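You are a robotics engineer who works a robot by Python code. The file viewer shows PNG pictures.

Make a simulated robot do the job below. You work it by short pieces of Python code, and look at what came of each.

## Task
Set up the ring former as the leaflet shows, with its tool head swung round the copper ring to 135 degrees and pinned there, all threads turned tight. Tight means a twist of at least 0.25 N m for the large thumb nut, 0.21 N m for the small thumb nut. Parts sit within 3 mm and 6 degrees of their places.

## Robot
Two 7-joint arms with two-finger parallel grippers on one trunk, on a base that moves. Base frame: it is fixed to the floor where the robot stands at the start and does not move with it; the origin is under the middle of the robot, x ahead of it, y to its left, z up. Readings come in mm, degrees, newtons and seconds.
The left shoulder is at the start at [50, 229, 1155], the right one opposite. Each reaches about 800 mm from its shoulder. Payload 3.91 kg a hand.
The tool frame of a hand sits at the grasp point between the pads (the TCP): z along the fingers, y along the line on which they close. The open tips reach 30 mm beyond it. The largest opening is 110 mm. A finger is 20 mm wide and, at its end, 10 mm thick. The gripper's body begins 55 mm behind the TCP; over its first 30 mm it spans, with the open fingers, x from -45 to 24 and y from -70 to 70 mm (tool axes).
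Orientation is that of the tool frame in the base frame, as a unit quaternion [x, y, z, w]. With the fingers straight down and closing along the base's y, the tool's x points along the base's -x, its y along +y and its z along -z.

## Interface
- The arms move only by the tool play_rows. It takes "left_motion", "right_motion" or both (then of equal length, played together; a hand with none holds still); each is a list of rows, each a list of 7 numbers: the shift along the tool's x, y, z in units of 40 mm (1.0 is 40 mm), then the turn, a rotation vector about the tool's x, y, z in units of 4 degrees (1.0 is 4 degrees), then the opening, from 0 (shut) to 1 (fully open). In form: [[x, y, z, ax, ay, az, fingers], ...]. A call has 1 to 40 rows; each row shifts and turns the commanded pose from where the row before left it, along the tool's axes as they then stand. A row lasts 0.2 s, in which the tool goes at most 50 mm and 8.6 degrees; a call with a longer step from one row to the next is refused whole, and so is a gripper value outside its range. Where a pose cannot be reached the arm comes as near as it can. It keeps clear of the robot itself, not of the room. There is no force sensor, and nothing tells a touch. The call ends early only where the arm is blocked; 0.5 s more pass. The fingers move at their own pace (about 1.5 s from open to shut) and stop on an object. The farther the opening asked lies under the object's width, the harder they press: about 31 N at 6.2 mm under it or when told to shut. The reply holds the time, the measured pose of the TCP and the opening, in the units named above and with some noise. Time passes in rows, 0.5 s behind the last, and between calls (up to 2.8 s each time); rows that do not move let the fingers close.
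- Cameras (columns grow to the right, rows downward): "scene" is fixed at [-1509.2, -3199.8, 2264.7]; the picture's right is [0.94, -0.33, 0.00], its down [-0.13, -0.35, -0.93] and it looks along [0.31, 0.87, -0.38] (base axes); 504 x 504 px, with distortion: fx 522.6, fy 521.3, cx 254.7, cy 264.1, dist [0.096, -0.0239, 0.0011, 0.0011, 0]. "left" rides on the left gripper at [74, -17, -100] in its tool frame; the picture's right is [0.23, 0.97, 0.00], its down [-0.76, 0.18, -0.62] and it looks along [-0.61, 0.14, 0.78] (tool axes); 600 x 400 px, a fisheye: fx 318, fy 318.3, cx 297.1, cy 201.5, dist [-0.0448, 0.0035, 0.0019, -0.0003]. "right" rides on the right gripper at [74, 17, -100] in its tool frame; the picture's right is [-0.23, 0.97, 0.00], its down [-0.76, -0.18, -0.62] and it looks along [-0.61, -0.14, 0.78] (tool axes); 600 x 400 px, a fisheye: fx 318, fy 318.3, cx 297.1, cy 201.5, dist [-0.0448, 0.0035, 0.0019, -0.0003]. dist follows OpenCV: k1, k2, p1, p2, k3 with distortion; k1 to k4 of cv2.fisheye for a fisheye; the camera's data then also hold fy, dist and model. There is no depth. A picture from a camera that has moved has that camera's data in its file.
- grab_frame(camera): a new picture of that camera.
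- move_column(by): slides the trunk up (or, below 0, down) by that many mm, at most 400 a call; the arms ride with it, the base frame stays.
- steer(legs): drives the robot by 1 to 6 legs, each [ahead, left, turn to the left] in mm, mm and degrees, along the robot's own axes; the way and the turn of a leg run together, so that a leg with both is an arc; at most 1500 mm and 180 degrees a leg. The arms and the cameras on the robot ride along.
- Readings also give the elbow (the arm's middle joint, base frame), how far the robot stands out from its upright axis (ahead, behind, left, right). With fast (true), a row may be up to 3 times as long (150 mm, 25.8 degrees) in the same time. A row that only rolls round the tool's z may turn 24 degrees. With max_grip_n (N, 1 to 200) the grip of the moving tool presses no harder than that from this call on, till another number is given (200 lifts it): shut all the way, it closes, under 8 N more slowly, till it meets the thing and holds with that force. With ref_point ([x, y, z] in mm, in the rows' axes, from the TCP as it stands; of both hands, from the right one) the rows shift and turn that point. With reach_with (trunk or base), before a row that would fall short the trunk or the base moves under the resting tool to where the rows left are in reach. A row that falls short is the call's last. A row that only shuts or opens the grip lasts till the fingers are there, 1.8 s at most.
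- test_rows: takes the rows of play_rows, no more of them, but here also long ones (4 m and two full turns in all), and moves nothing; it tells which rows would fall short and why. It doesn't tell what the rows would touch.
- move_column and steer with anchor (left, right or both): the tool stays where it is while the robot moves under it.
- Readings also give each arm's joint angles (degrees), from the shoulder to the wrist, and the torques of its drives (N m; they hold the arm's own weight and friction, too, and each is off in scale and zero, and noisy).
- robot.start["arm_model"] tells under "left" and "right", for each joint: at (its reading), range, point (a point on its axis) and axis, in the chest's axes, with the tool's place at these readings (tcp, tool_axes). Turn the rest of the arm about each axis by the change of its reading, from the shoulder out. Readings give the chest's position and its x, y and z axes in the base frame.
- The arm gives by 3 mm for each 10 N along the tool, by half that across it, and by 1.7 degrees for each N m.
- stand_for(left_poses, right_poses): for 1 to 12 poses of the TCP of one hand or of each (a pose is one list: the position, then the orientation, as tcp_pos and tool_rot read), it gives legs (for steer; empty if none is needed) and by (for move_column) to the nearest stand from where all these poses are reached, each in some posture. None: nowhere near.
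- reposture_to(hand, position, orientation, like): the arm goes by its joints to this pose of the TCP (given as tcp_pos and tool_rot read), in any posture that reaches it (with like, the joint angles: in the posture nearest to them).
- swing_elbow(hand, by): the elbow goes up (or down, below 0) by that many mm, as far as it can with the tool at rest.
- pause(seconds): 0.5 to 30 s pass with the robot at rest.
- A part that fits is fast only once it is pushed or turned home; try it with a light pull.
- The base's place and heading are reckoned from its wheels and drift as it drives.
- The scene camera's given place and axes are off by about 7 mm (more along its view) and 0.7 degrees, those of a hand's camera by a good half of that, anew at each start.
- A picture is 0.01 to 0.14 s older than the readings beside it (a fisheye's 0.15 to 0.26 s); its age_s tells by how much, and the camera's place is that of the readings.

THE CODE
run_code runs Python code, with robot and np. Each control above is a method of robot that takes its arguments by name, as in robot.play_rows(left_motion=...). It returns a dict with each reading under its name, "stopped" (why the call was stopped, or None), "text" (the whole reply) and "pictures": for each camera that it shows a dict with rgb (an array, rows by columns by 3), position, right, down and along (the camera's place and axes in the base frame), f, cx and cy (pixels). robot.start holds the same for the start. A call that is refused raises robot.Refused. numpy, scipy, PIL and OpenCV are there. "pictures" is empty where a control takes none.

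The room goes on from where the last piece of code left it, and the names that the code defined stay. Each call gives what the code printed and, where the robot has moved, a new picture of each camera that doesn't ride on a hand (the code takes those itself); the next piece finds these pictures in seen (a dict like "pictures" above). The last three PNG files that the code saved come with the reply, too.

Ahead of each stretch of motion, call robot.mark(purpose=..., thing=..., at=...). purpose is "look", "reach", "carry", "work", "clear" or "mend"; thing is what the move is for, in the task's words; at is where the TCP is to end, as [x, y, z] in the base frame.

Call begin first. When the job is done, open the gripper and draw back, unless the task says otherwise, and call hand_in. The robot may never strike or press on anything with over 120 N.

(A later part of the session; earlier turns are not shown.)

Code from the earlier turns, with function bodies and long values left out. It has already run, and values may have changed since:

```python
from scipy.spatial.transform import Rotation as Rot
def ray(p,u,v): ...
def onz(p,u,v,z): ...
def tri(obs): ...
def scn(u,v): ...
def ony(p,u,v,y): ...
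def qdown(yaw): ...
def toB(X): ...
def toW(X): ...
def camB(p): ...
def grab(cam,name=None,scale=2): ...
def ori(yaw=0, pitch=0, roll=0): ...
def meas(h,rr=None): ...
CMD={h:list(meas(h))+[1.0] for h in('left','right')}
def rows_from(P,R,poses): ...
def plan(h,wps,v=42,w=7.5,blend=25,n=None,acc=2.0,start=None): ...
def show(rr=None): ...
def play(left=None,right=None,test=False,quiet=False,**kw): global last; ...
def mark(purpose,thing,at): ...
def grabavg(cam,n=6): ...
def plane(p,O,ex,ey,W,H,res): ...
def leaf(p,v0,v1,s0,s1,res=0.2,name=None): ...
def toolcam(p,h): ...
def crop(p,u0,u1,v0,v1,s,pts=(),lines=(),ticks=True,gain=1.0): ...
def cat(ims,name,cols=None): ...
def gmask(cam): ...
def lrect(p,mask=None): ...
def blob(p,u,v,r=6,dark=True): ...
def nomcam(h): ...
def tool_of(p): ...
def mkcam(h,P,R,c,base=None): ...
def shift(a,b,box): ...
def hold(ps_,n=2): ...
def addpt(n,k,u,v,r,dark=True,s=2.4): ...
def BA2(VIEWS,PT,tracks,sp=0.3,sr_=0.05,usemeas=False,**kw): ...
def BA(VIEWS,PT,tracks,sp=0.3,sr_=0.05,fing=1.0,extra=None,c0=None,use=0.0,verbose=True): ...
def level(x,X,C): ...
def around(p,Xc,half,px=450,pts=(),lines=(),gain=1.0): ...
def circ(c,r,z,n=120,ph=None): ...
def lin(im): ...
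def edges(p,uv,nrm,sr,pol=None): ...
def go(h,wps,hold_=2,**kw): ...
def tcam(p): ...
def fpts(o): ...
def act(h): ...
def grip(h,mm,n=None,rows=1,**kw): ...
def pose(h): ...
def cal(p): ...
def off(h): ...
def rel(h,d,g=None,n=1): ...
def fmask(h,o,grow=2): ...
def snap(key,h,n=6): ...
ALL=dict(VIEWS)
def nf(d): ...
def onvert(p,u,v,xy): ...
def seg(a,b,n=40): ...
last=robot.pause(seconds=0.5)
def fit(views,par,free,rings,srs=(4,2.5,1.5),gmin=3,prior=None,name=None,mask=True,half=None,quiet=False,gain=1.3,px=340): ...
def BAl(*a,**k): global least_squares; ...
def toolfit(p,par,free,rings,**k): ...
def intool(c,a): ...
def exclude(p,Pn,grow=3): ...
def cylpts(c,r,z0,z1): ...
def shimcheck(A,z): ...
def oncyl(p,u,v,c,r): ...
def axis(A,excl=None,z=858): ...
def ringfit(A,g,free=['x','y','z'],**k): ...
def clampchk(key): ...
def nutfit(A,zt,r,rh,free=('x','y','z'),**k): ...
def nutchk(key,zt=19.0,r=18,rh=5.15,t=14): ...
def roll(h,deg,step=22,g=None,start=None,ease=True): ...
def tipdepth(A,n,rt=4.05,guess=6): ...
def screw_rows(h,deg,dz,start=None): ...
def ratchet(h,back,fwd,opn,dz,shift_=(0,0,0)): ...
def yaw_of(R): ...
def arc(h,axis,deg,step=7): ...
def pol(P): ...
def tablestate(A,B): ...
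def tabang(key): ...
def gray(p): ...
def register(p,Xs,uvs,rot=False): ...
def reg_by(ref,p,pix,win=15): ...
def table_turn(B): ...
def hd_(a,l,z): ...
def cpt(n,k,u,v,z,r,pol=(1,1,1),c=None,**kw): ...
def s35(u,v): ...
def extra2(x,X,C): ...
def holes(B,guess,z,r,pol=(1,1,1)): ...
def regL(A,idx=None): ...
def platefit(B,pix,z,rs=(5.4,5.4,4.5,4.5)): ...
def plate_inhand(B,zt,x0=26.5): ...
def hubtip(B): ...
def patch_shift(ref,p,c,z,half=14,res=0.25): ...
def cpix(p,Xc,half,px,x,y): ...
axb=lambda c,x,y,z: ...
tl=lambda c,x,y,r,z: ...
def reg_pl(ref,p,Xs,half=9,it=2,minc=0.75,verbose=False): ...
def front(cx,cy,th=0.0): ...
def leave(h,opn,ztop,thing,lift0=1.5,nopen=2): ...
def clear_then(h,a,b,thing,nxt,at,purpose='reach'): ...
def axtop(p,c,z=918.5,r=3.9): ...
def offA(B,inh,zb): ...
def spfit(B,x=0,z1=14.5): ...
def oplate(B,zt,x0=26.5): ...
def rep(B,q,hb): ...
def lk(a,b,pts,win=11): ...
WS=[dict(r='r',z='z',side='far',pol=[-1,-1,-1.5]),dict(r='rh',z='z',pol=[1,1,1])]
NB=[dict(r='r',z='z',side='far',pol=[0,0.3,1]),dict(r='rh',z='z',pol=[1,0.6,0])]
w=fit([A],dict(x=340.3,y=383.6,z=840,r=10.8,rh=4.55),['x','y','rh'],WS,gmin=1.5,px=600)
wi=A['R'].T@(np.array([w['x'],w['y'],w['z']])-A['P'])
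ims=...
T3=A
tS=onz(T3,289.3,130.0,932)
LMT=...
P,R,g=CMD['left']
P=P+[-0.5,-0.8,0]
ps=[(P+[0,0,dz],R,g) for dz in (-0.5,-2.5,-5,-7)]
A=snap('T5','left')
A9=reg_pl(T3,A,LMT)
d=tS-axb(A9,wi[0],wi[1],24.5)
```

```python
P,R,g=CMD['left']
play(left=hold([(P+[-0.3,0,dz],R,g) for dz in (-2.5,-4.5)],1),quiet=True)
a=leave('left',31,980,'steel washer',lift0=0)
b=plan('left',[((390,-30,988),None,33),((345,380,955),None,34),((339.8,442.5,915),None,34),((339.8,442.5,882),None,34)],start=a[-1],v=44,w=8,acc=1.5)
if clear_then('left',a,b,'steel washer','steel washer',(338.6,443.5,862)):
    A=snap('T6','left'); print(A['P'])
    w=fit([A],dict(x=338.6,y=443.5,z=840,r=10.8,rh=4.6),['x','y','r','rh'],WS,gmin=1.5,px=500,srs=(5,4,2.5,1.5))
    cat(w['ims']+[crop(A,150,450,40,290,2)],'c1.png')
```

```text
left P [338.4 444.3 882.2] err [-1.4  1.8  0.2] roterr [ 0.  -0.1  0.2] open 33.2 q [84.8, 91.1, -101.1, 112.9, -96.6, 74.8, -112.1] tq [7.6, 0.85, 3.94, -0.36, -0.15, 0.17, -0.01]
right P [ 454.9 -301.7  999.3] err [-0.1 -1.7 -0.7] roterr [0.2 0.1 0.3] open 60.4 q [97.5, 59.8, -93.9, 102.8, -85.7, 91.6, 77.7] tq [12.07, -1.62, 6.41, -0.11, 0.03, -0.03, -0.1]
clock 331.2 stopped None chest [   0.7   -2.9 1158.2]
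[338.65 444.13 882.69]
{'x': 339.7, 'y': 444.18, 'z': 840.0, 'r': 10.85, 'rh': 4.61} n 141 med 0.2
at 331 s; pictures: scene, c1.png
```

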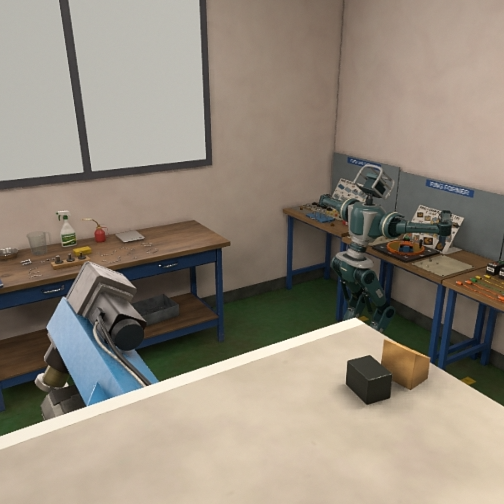

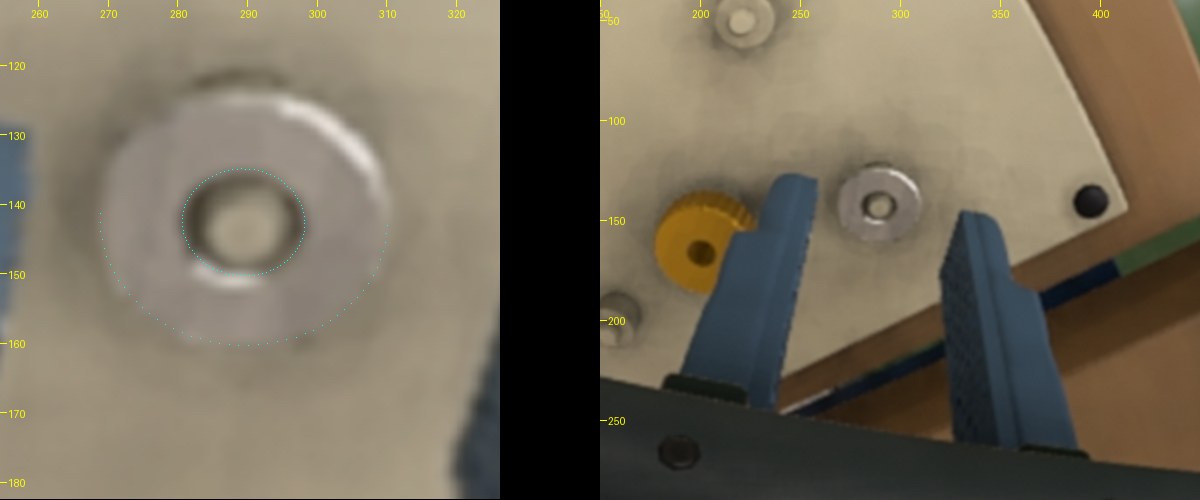

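```python
P=CMD['left'][0]+[0.9,0,0]; P[2]=861.8
go('left',[(P,None,31)],hold_=1,v=12,quiet=True)
grip('left',0,rows=2)
A=snap('T7','left'); print(A['P'])
w=fit([A],dict(x=339.7,y=444.2,z=840,r=10.8,rh=4.55),['x','y','rh'],WS,gmin=1.5,px=600); wi=A['R'].T@(np.array([w['x'],w['y'],w['z']])-A['P']); print(wi)
ims=w['ims']
if 19.5<last['left_opening']<23 and np.hypot(*wi[:2])<2.5:
    P0=CMD['left'][0].copy(); tg=np.array([345.3,-41.2])-(ori(45)@wi)[:2]
    wp=[(P0+[0,0,35],None,None),((342,280,980),None,None),((345,-10,990),None,None),((tg[0],tg[1],989),None,None),((tg[0],tg[1],986),None,None)]
    ps=hold(plan('left',wp,v=42,blend=15))
    t=robot.test_rows(left_motion=rows_from(CMD['left'][0],CMD['left'][1],ps)); print(t['text'])
    if 'every row' in t['text']:
        mark('carry','steel washer',(tg[0],tg[1],947.5))
        play(left=ps)
        A=snap('T8','left'); print(A['P'])
        ims+=[crop(A,240,340,90,190,6,gain=1.2,lines=[circ((345.3,-40),3.1,932)]),crop(A,100,400,0,300,2)]
cat(ims,'c1.png')
```

```text
left P [338.4 443.9 862.7] err [-2.3  1.4  0.9] roterr [ 0.  -0.1  0.2] open 21.4 q [82.4, 90.0, -102.6, 111.6, -97.8, 71.2, -111.8] tq [6.26, 2.35, 3.68, -1.05, -0.12, 0.48, -0.07]
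right P [ 455.  -301.8  999.2] err [-0.  -1.8 -0.8] roterr [0.2 0.1 0.3] open 60.4 q [97.5, 59.8, -93.9, 102.8, -85.7, 91.6, 77.7] tq [11.89, -1.02, 6.14, 0.09, 0.04, -0.03, -0.04]
clock 333.4 stopped None chest [   0.8   -3.1 1158.2]
[338.54 444.33 862.47]
{'x': 339.03, 'y': 444.61, 'z': 840.0, 'r': 10.8, 'rh': 4.52} n 114 med 0.21
[-0.5  -0.15 22.47]
every row is in reach
left P [341.9 -40.5 983.7] err [-3.   1.  -2.3] roterr [ 0.  -0.1  0.2] open 21.4 q [96.8, 9.7, -93.4, 106.7, -84.3, 86.0, -38.0] tq [14.51, 0.56, 4.48, -1.53, -0.05, 0.05, -0.18]
right P [ 454.9 -301.6  999.3] err [-0.1 -1.6 -0.7] roterr [0.2 0.1 0.3] open 60.4 q [97.8, 59.8, -94.2, 102.8, -85.5, 91.6, 77.6] tq [11.85, -0.77, 6.47, -0.08, 0.0, -0.08, -0.04]
clock 336.9 stopped None chest [   0.3   -2.3 1156.8]
[341.95 -40.37 983.37]
at 337 s; pictures: scene, c1.png
```

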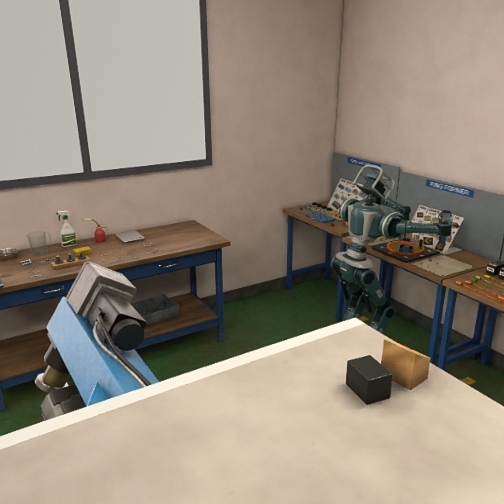

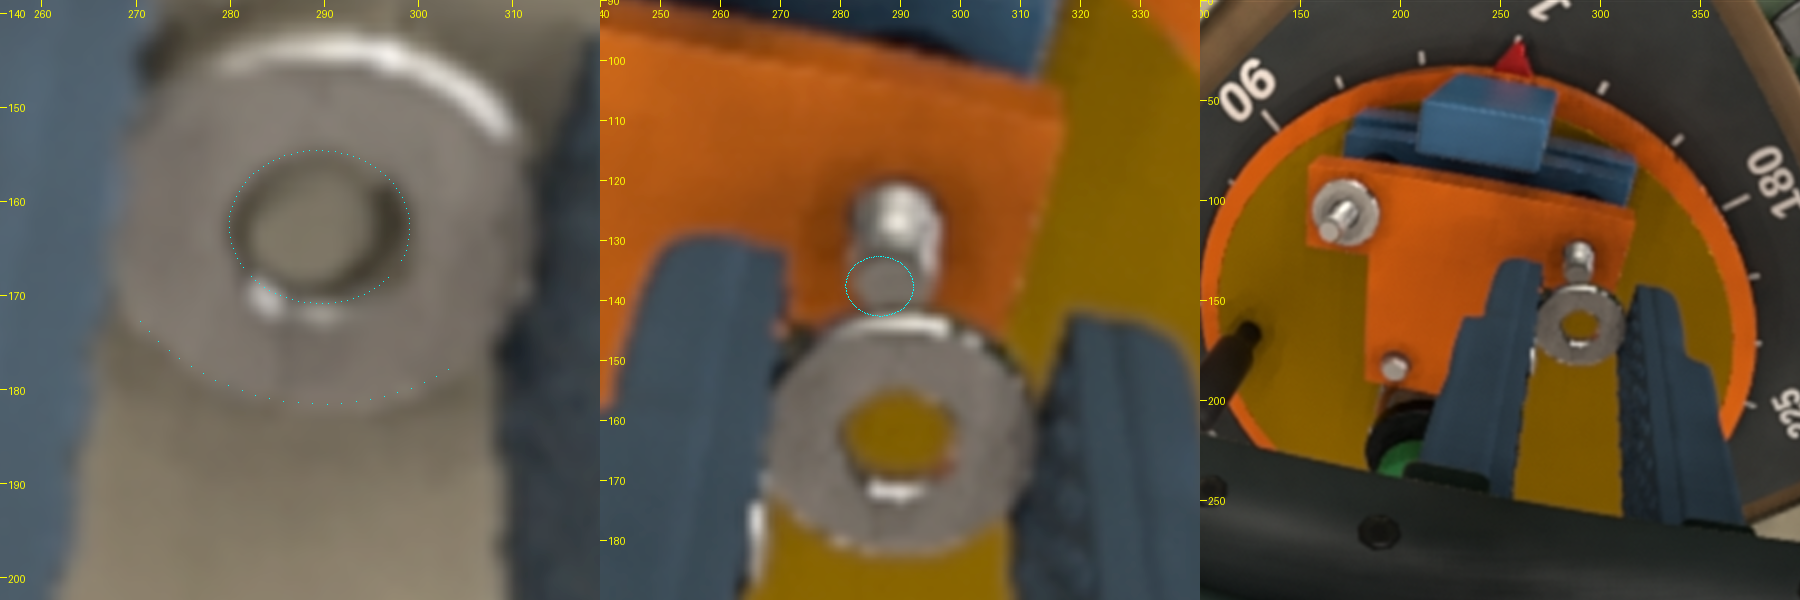

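```python
T8=A; wi=np.array([-0.1,-0.15,21.9])
tS=onz(T8,288.4,138.2,932); d=tS-axb(T8,wi[0],wi[1],24.7); print(tS,d)
P=CMD['left'][0]+[d[0]*0.6,d[1]*0.8,0]; P[2]=961
go('left',[(P,None,None)],v=12)
A=snap('T9','left'); print(A['P'])
LMT=[np.r_[onz(T8,164.5,115,932),7],np.r_[onz(T8,196.5,183,918.5),7],onz(T8,184,123,915.2),onz(T8,316.5,109.5,915.2),np.r_[onz(T8,211,29,839),9],np.r_[onz(T8,301.5,43,839),9],np.r_[onz(T8,339,70,839),9]]
A9=reg_pl(T8,A,LMT,verbose=True); d=tS-axb(A9,wi[0],wi[1],24.7); print(A9['P'],d)
cat([crop(A9,260,320,130,190,10,gain=1.3,lines=[circ(tS,3.1,932)]),crop(A9,260,320,130,190,10,gain=1.3)],'c1.png')
```

```text
[344.6  -39.26 932.  ] [  2.46   1.19 -26.67]
left P [344.5 -38.5 958.6] err [-1.8  2.  -2.4] roterr [ 0.  -0.1  0.2] open 21.4 q [94.6, 10.0, -95.7, 106.8, -87.1, 84.1, -38.3] tq [14.7, -1.24, 5.1, -1.48, -0.06, -0.04, -0.14]
right P [ 454.9 -301.7  999.3] err [-0.1 -1.7 -0.7] roterr [0.2 0.1 0.3] open 60.4 q [97.8, 59.8, -94.2, 102.8, -85.5, 91.6, 77.6] tq [11.68, -1.3, 6.47, 0.19, -0.01, -0.03, -0.03]
clock 338.4 stopped None chest [   0.4   -2.3 1156.8]
[344.63 -38.03 958.06]
reg [ 0.52  0.1   1.38 -0.01  0.02 -0.02] res 0.4
[395.4 -90.3 932. ] [-0.01 -0.03  0.98]
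[419.8 -38.3 918.5] [-0.28 -0.19  0.98]
[398.6 -76.6 915.2] [ 0.76 -0.14  0.98]
[325.5 -40.  915.2] [-0.94 -0.68  0.83]
[ 371.2 -116.8  839. ] [0.01 0.09 0.99]
[318.9 -67.1 839. ] [0.1  0.07 0.99]
[304.6 -32.7 839. ] [0.1  0.06 0.99]
reg [ 0.08  0.05  0.05 -0.01  0.03 -0.01] res 0.39
[345.23 -37.88 959.48] [-0.81 -1.34 -2.78]
at 338 s; pictures: scene, c1.png
```

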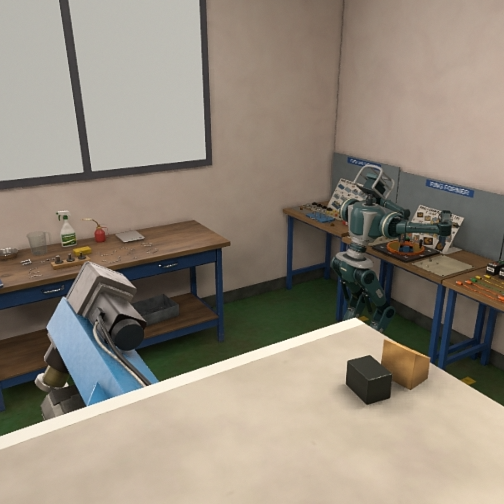

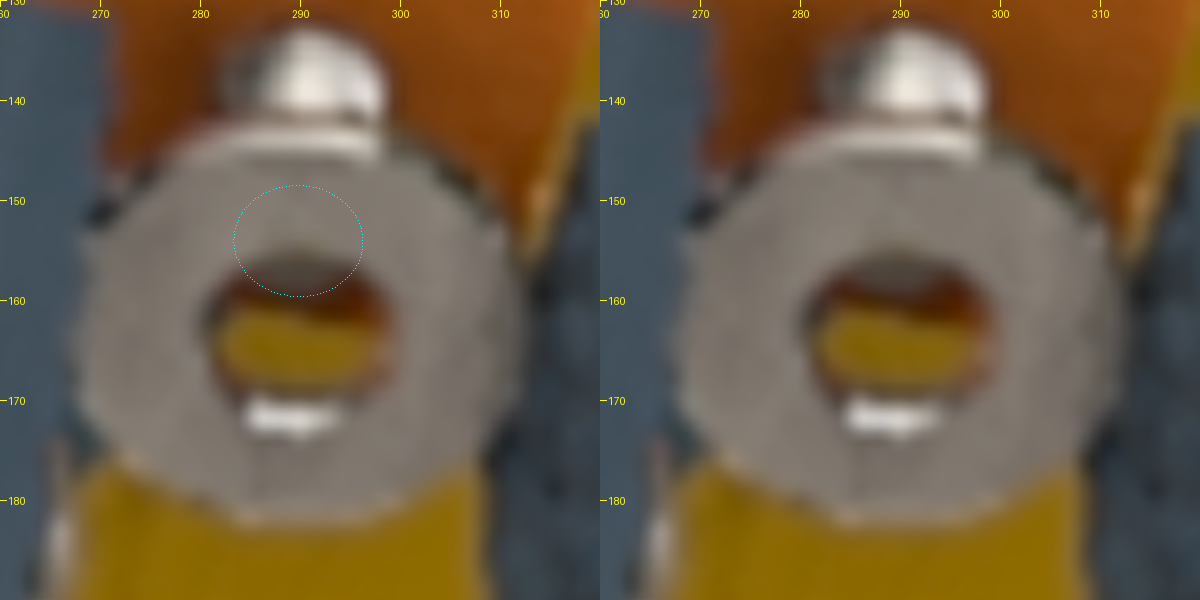

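```python
P,R,g=CMD['left']; P=P+[-0.9,-1.3,0]
ps=[(P+[0,0,dz],R,g) for dz in (-0.5,-2.5,-5,-7.5)]
play(left=hold(ps,1))
A=snap('T10','left'); A9=reg_pl(T8,A,LMT); d=tS-axb(A9,wi[0],wi[1],24.7); print(A9['P'],d)
cat([crop(A9,260,320,130,190,10,gain=1.3)],'c1.png')
for k in ('N1','N2','N3','N4','N5','N6','N7','N8','N9_0','N9_1','N9_2','N11'): print(k,cal(ALL[k])['P'],ALL[k]['cmd'][0],round(yaw_of(ALL[k]['cmd'][1])),ALL[k]['open'])
cat([around(cal(ALL[k]),c,24,400,gain=1.2) for k,c in (('T1',(387.7,428.3,836)),('T6',(387.7,428.3,836)),('M2',(387.7,428.3,836)),('E1r',(509.4,273,836)))],'c2.png')
```

```text
left P [345.5 -42.1 950.7] err [ 0.1 -0.3 -2.8] roterr [ 0.  -0.1  0.2] open 21.4 q [93.8, 9.6, -96.4, 106.4, -88.1, 83.5, -38.2] tq [14.1, -1.51, 4.56, -1.35, -0.13, -0.02, -0.01]
right P [ 455.  -301.6  999.3] err [ 0.  -1.6 -0.7] roterr [0.2 0.1 0.3] open 60.4 q [97.8, 59.8, -94.2, 102.8, -85.5, 91.6, 77.6] tq [11.71, -1.05, 6.22, 0.02, 0.01, -0.03, -0.07]
clock 339.5 stopped None chest [   0.4   -2.3 1156.8]
reg [-0.64  0.74  2.4  -0.01 -0.01  0.04] res 0.18
reg [-0.11 -0.    0.11 -0.01 -0.02  0.01] res 0.15
[344.64 -40.09 952.99] [-0.22  0.81  3.71]
N1 [527.4  356.79 890.61] [526.5 352.  892. ] 160 54.7
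N2 [526.07 351.48 862.72] [525.87 349.26 862.59] 160 48.2
N3 [525.97 351.13 876.75] [526.35 350.9  877.1 ] 160 36.1
N4 [439.29   4.57 969.88] [439.    2.6 971.3] -95 36.1
N5 [439.47   4.41 960.91] [439.    2.4 962.3] -95 36.1
N6 [439.64   4.65 960.14] [439.    2.4 959.3] -95 36.1
N7 [439.7    5.   958.67] [439.    2.4 959.3] -55 36.1
N8 [439.68   4.86 956.9 ] [439.    2.4 957.9] -55 36.0
N9_0 [440.08   4.08 955.78] [439.     2.4  956.55] -55 36.3
N9_1 [440.26   4.64 954.72] [439.    2.4 955.2] -55 36.8
N9_2 [439.87   4.7  953.22] [439.     2.4  953.85] -55 37.1
N11 [439.78   2.88 952.39] [439.     2.4  953.85] -55 49.8
at 340 s; pictures: scene, c1.png, c2.png
```

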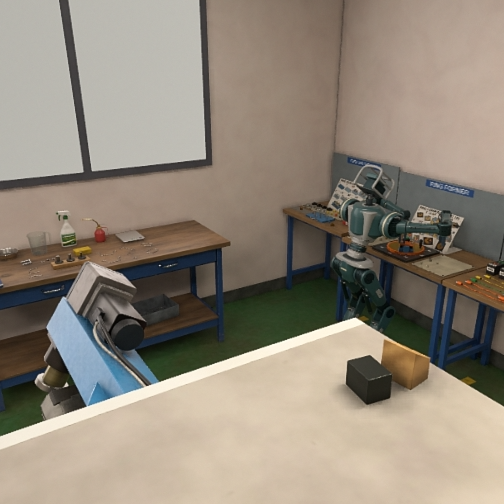

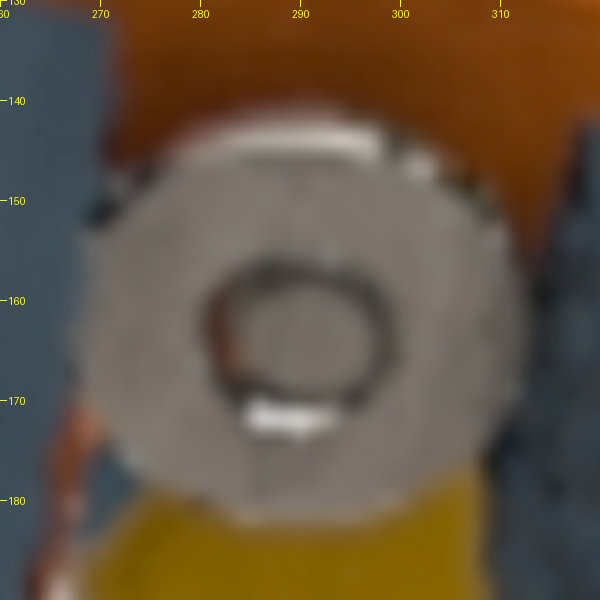

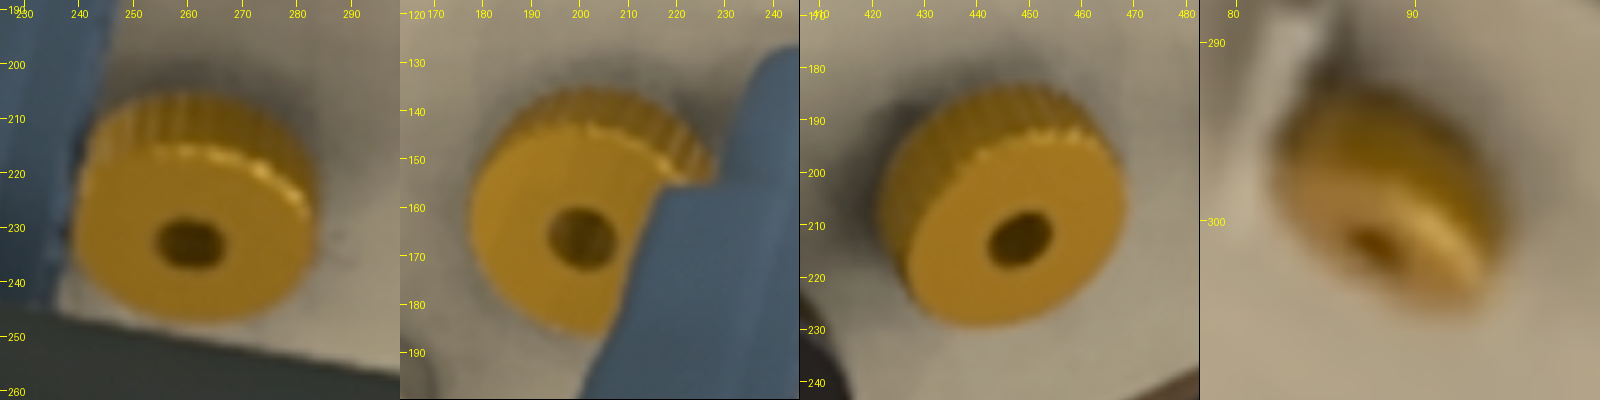

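```python
P,R,g=CMD['left']
play(left=hold([(P+[-0.1,0.5,dz],R,g) for dz in (-2.5,-4.5)],1),quiet=True)
a=leave('left',31,980,'steel washer',lift0=0)
b=plan('left',[((385,40,988),ori(80),36),((495,245,955),ori(168),44),((510,271.5,920),ori(180),44),((510,271.5,886),ori(180),44)],start=a[-1],v=44,w=8,acc=1.5)
if clear_then('left',a,b,'steel washer','small thumb nut',(509.4,272.9,862.5)):
    A=snap('U1','left'); print(A['P'])
    w=fit([A],dict(x=509.4,y=272.9,z=842,r=14.5,rh=4.2),['x','y','r','rh'],NB,gmin=1.5,px=600)
    fl=[A['P']+np.array([[x,y,0] for x in np.linspace(-10,10,30) for y in (-32,-22,22,32)])@A['R'].T*[1,1,0]+[0,0,838-A['P'][2]]]
    cat(w['ims']+[crop(A,180,400,40,240,3,lines=fl)],'c1.png')
```

```text
left P [508.9 273.8 884.3] err [-1.1  2.3 -1.7] roterr [0.1 0.1 0.3] open 43.1 q [90.9, 48.0, -105.5, 87.8, -88.8, 75.3, 39.9] tq [14.96, -1.51, 4.83, -0.87, -0.13, 0.05, -0.06]
right P [ 454.9 -301.6  999.3] err [-0.1 -1.6 -0.7] roterr [0.2 0.1 0.3] open 60.4 q [98.2, 59.8, -94.0, 102.7, -85.2, 92.1, 77.6] tq [11.73, -1.58, 6.29, 0.01, -0.03, -0.04, -0.05]
clock 346.6 stopped None chest [   0.    -2.7 1152.4]
[508.43 273.97 884.1 ]
{'x': 509.58, 'y': 272.39, 'z': 842.0, 'r': 15.64, 'rh': 4.13} n 143 med 0.13
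at 347 s; pictures: scene, c1.png
```

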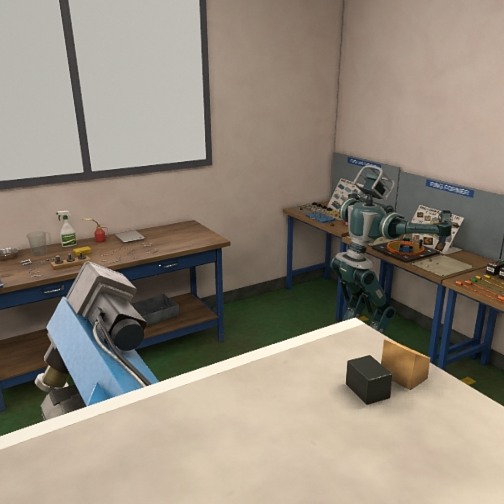

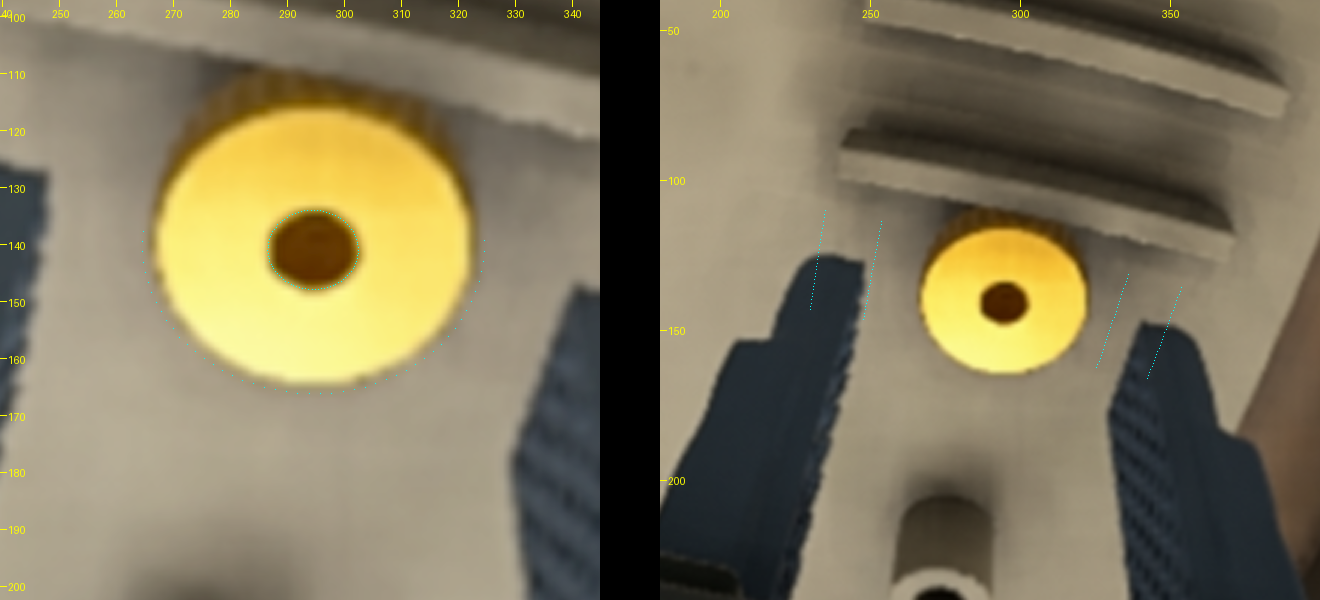

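```python
P=np.array([510.8,270.4,863.6])
go('left',[(P,None,42)],hold_=1,v=13,quiet=True)
grip('left',0,rows=2)
A=snap('U2','left'); print(A['P'])
def nutin(A,z=20,px=600,free=('x','y','z')):
    T=tcam(A); T['mask']=np.ones((400,600),np.uint8)
    sel=lambda ph,p: np.abs(np.cos(ph))>0.45
    return fit([T],dict(x=0,y=0,z=z,r=14.6,rh=4.13),list(free),[dict(r='r',z='z',side='far',sel=sel),dict(r='r',z='z',side='near',sel=sel,pol=[-1,-1,-0.3],sr=2.5),dict(r='rh',z='z',pol=[1,1,0.3],w=2)],gmin=1.5,px=px,half=20)
n=nutin(A,A['P'][2]-842)
cat(n['ims'],'c1.png')
```

```text
left P [510.  272.8 862.7] err [-0.8  2.4 -0.9] roterr [0.  0.1 0.2] open 29.0 q [88.4, 47.0, -106.0, 86.1, -89.9, 73.0, 39.6] tq [15.9, -0.49, 4.82, -1.19, -0.03, 0.07, -0.11]
right P [ 454.9 -301.7  999.3] err [-0.1 -1.7 -0.7] roterr [0.2 0.1 0.3] open 60.4 q [98.2, 59.8, -94.0, 102.7, -85.2, 92.1, 77.6] tq [11.76, -1.29, 6.35, 0.2, 0.0, -0.07, -0.07]
clock 348.7 stopped None chest [   0.1   -2.8 1152.4]
[509.96 273.32 862.34]
{'x': -2.27, 'y': 0.32, 'z': 22.39, 'r': 14.6, 'rh': 4.13} n 155 med 0.35
at 349 s; pictures: scene, c1.png
```

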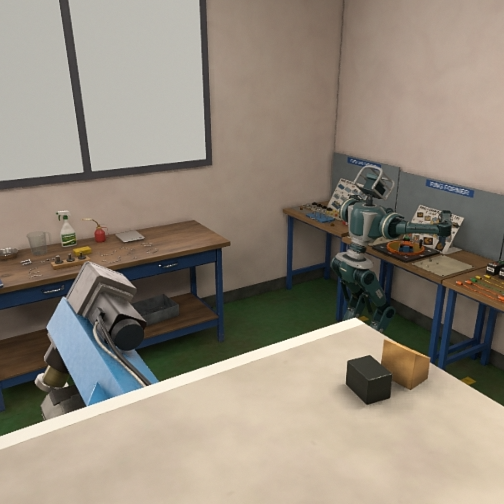

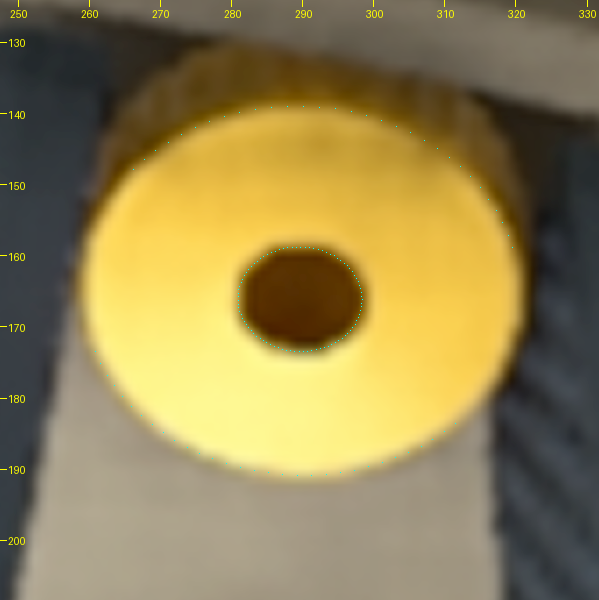

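```python
n=nutin(A,20.7,free=('x','y','r')); wi=np.array([n['x'],n['y'],34.5])
P0=CMD['left'][0].copy(); tg=np.array([396.6,-91.3])-(ori(255)@wi)[:2]
wp=[(P0+[0,0,35],None,None),((480,180,992),ori(205),None),((410,-55,1004),ori(250),None),((tg[0],tg[1],1004),ori(255),None),((tg[0],tg[1],1002),ori(255),None)]
ps=hold(plan('left',wp,v=40,blend=15))
t=robot.test_rows(left_motion=rows_from(CMD['left'][0],CMD['left'][1],ps)); print(t['text'])
if 'every row' in t['text']:
    mark('carry','small thumb nut',(tg[0],tg[1],959))
    play(left=ps)
    A=snap('U3','left'); print(A['P']); n2_=nutin(A,20.7,free=('x','y','r'))
    cat([crop(A,250,330,90,170,8,gain=1.0,lines=[circ((396.5,-90),3.1,932)]),crop(A,100,450,0,230,3)],'c1.png',1)
```

```text
{'x': -1.16, 'y': 0.18, 'z': 20.7, 'r': 14.31, 'rh': 4.13} n 155 med 0.22
every row is in reach
left P [396.8 -89.9 999.4] err [ 0.1  0.3 -2.6] roterr [0.4 0.1 0.2] open 29.0 q [103.5, -0.2, -98.3, 86.9, -75.9, 83.0, 160.6] tq [15.86, 1.73, 4.68, -2.45, -0.05, 0.1, -0.17]
right P [ 455.8 -300.7  998.2] err [ 0.8 -0.7 -1.8] roterr [0.2 0.1 0.3] open 60.4 q [98.1, 59.8, -94.0, 102.7, -85.2, 92.0, 77.7] tq [11.43, -0.61, 6.1, 0.12, -0.02, -0.05, -0.08]
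clock 352.0 stopped None chest [   0.1   -2.8 1152.9]
[396.59 -89.73 999.12]
{'x': -1.13, 'y': 0.05, 'z': 20.7, 'r': 14.2, 'rh': 4.13} n 129 med 0.39
at 352 s; pictures: scene, c1.png
```

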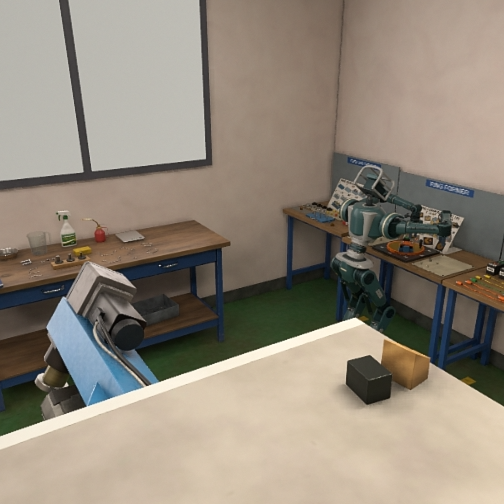

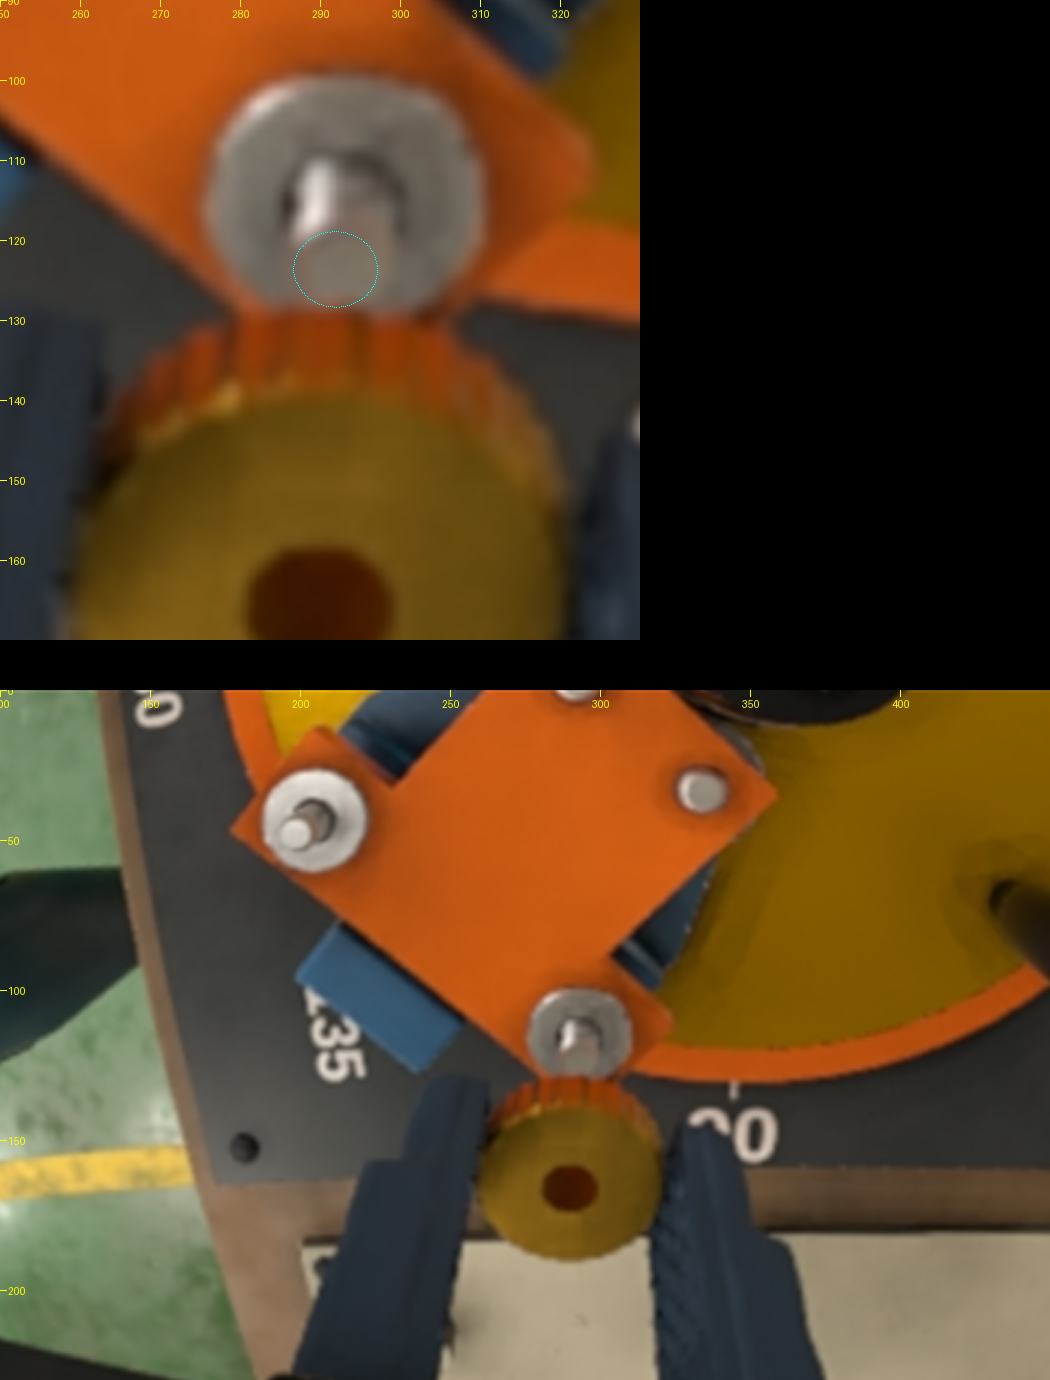

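```python
U3=A
def enh(p,u0,u1,v0,v1,s,lines=()):
    q=dict(p); r=p['rgb'].astype(float); sub=r[v0:v1,u0:u1]; lo,hi=np.percentile(sub.mean(2),[8,92]); q['rgb']=np.clip((r-lo)/(hi-lo)*200+25,0,255).astype(np.uint8)
    return crop(q,u0,u1,v0,v1,s,lines=lines)
big=dict(U3); big['rgb']=grabavg('left',16)['rgb']
t2=onz(U3,198.3,48,932); ws=fit([dict(U3,mask=np.ones((400,600),np.uint8))],dict(x=397,y=-90,z=917.7,r=10.8),['x','y','r'],[dict(r='r',z='z',pol=[1,-0.6,-1],sel=lambda ph,p:np.sin(ph)>-0.6)],gmin=2,px=500)
ax_=axtop(U3,(420,-38.5)); print(t2, t2+[51.2,-50.6,0])
t1=onz(U3,292.6,123.4,932); print(t1, np.linalg.norm(t1-t2), 'A->S1',np.array([ax_['x'],ax_['y']])-t1[:2], 'nut',axb(U3,*wi))
cat([enh(big,280,305,108,130,24),enh(big,280,305,108,130,24,lines=[circ(t1,3.1,932),circ(t1,4,931),circ(t1,4,917.7)]),crop(big,186,211,35,57,24,lines=[circ(t2,3.1,932)])],'c1.png')
```

```text
{'x': 396.88, 'y': -90.4, 'z': 917.7, 'r': 11.19} n 67 med 0.19
{'x': 421.92, 'y': -37.71, 'z': 918.5, 'r': 3.9} n 49 med 0.27
[345.94 -39.58 932.  ] [397.14 -90.18 932.  ]
[396.88 -89.8  932.  ] 71.5410303274992 A->S1 [25.04 52.1 ] nut [396.41 -90.64 964.61]
at 352 s; pictures: c1.png
```

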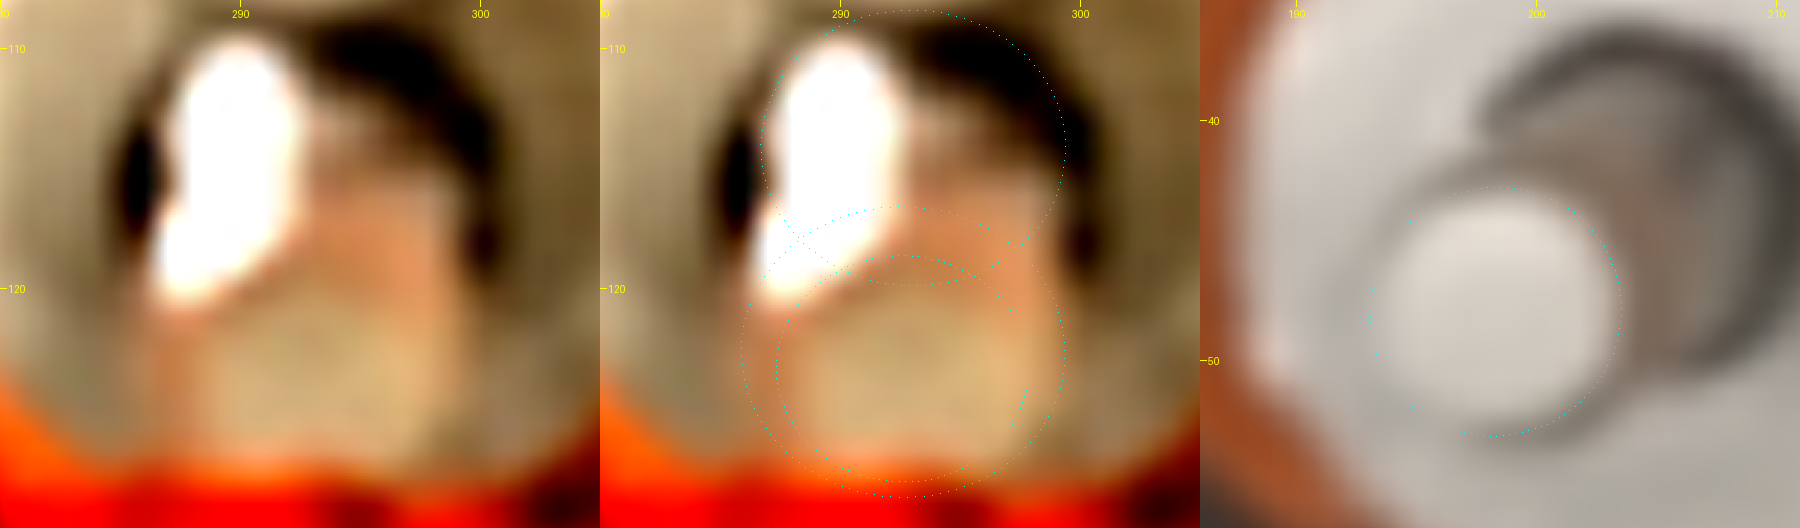

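```python
tS=np.array([397.1,-90.3,932.0]); d=tS-axb(U3,*wi)
P=CMD['left'][0]+[d[0]*0.7,d[1]*0.3,0]; P[2]=971.5
go('left',[(P,None,None)],v=12)
A=snap('U4','left'); print(A['P'])
LMT=[np.r_[t2,7],np.r_[ax_['x'],ax_['y'],918.5,7],onz(U3,233.5,30,915.2),onz(U3,358.5,35,915.2),onz(U3,177,47,915.2),onz(U3,303,88.5,915.2),np.r_[onz(U3,344.5,133,839),9],np.r_[onz(U3,181.5,152.5,840),10]]
A9=reg_pl(U3,A,LMT,verbose=True); d=tS-axb(A9,*wi); print(A9['P'],d)
cat([crop(A9,150,400,20,210,4,gain=1.2)],'c1.png')
```

```text
left P [396.  -89.9 968.4] err [-1.2  0.1 -3.1] roterr [0.4 0.1 0.2] open 29.0 q [100.7, -0.6, -100.8, 87.3, -78.5, 80.2, 161.1] tq [16.3, 0.59, 4.79, -2.16, -0.09, 0.07, -0.07]
right P [ 455.8 -300.8  998.2] err [ 0.8 -0.8 -1.8] roterr [0.2 0.1 0.3] open 60.4 q [98.1, 59.8, -94.0, 102.7, -85.2, 92.0, 77.7] tq [11.91, -1.21, 6.32, 0.02, -0.01, -0.02, -0.06]
clock 353.5 stopped None chest [   0.1   -2.8 1152.9]
[395.55 -89.59 967.98]
reg [ 0.9  -0.72  0.16  0.03 -0.02 -0.01] res 0.26
[345.9 -39.6 932. ] [ 0.05 -0.07  0.98]
[421.9 -37.7 918.5] [-0.03  0.06  0.97]
[363.3 -33.3 915.2] [0.01 0.07 0.99]
[436.5 -38.1 915.2] [-0.2  -0.12  0.98]
[326.5 -39.5 915.2] [-0.14 -0.03  0.99]
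[403.4 -73.3 915.2] [0.24 0.53 0.98]
[ 441.9 -141.9  839. ] [ 0.09 -0.8   0.97]
[ 281.6 -157.3  840. ] [-0.04 -0.05  0.99]
reg [ 0.01 -0.06  0.04  0.02 -0.   -0.01] res 0.23
[396.46 -90.37 968.18] [ 0.82  0.99 -1.67]
at 354 s; pictures: scene, c1.png
```

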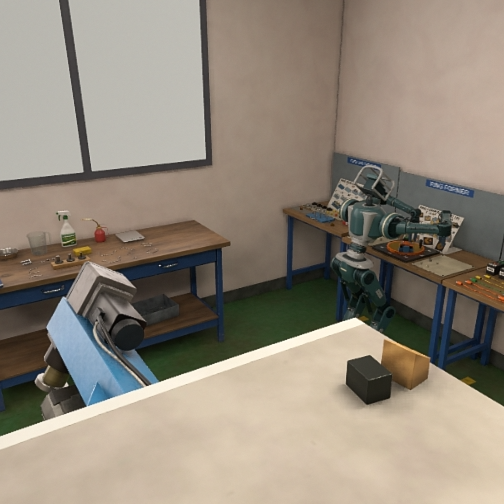

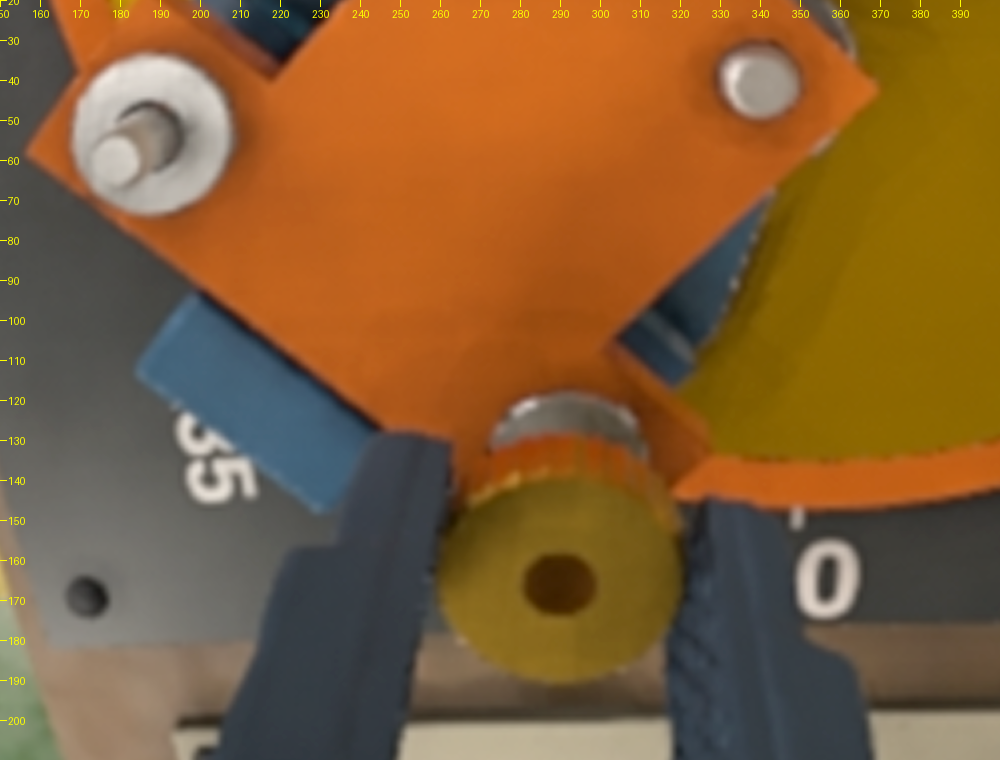

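```python
P,R,g=CMD['left']; P=P+[0.75,0.85,0]
ps=[(P+[0,0,dz],R,g) for dz in (0,-1.5,-3.5,-5.5)]
play(left=hold(ps,1))
A=snap('U5','left'); A9=reg_pl(U3,A,LMT); d=tS-axb(A9,*wi); print(A9['P'],d); n=nutin(A,20.7,free=('x','y','r'))
cat(n['ims'],'c1.png')
```

```text
left P [397.  -89.2 962.6] err [-0.9 -0.  -3.4] roterr [-0.2  0.1  0.1] open 29.0 q [100.2, -0.3, -101.1, 87.5, -79.0, 79.4, 160.9] tq [15.4, 1.77, 3.0, -2.84, -0.42, 0.62, -0.03]
right P [ 455.8 -301.   998. ] err [ 0.8 -1.  -2. ] roterr [0.2 0.1 0.3] open 60.4 q [98.1, 59.8, -94.0, 102.7, -85.2, 92.0, 77.7] tq [11.85, -1.3, 6.54, 0.07, 0.0, 0.02, -0.06]
clock 354.7 stopped None chest [   0.1   -3.  1152.9]
reg [ 0.85  0.23  3.07  0.07 -0.1  -0.01] res 0.44
reg [-0.06 -0.11  0.21  0.05 -0.04 -0.02] res 0.43
[397.05 -89.73 966.21] [0.27 0.62 0.29]
{'x': -1.14, 'y': 0.07, 'z': 20.7, 'r': 14.27, 'rh': 4.13} n 135 med 0.49
at 355 s; pictures: scene, c1.png
```

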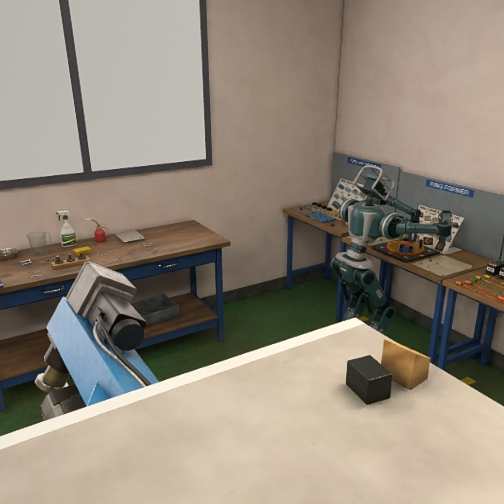

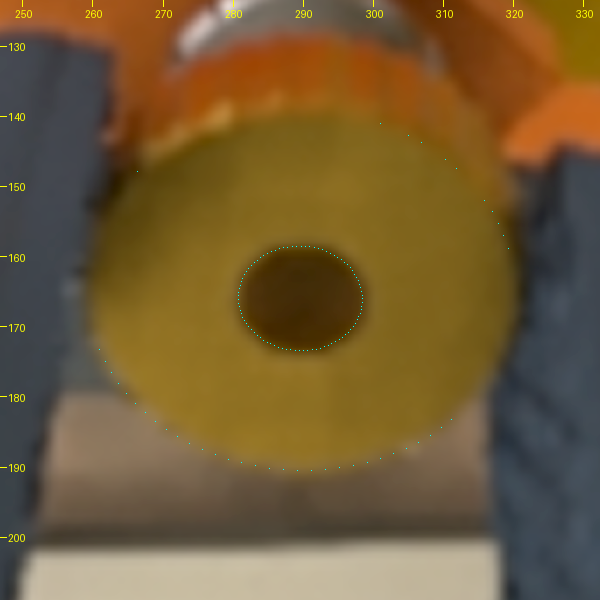

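```python
U4=reg_pl(U3,cal(ALL['U4']),LMT); 
A9=reg_pl(U4,A,LMT+[np.r_[397.0,-80.5,917.7,6]],verbose=True,it=3); print(U4['P'],A9['P'],A['P'],yaw_of(U4['R']),yaw_of(A['R']))
print(Rot.from_matrix(A['R']@cal(ALL['U4'])['R'].T).as_rotvec(degrees=True))
print(lk(ALL['U4'],ALL['U5'],[(178.5,60.5),(340,41),(219,40),(369,42),(349,150),(171.5,169),(290,119),(290,166)]).round(2))
cat([crop(ALL['U4'],250,340,100,170,9,gain=1.2),crop(ALL['U5'],250,340,100,170,9,gain=1.2)],'c1.png')
```

```text
reg [ 0.9  -0.72  0.16  0.03 -0.02 -0.01] res 0.26
reg [ 0.01 -0.06  0.04  0.02 -0.   -0.01] res 0.23
reg [ 0.95  0.2   3.    0.06 -0.07  0.  ] res 0.27
reg [-0.07 -0.09  0.15  0.04 -0.03 -0.01] res 0.26
[345.9 -39.6 932. ] [ 0.06 -0.15  0.91]
[421.9 -37.7 918.5] [-0.07 -0.11  0.96]
[363.3 -33.3 915.2] [0.04 0.19 0.99]
[436.5 -38.1 915.2] [0.07 0.1  0.99]
[326.5 -39.5 915.2] [-0.04 -0.06  0.99]
[403.4 -73.3 915.2] [0.31 0.4  0.97]
[ 441.9 -141.9  839. ] [-0.13 -0.4   0.99]
[ 281.6 -157.3  840. ] [-0.09 -0.24  1.  ]
[397.  -80.5 917.7] [-0.35  0.1   0.89]
reg [-0.06 -0.08  0.06  0.03 -0.02 -0.01] res 0.25
[396.46 -90.37 968.18] [397.09 -89.82 966.12] [396.26 -89.85 962.92] -104.88325460721667 -104.89719856538355
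[-0.45  0.08 -0.01]
[[-3.05  3.19]
 [-0.58  1.54]
 [-2.81  1.29]
 [-0.08  1.19]
 [-0.85  1.42]
 [-1.4   1.16]
 [-0.29  2.06]
 [ 0.28 -0.06]]
at 355 s; pictures: c1.png
```

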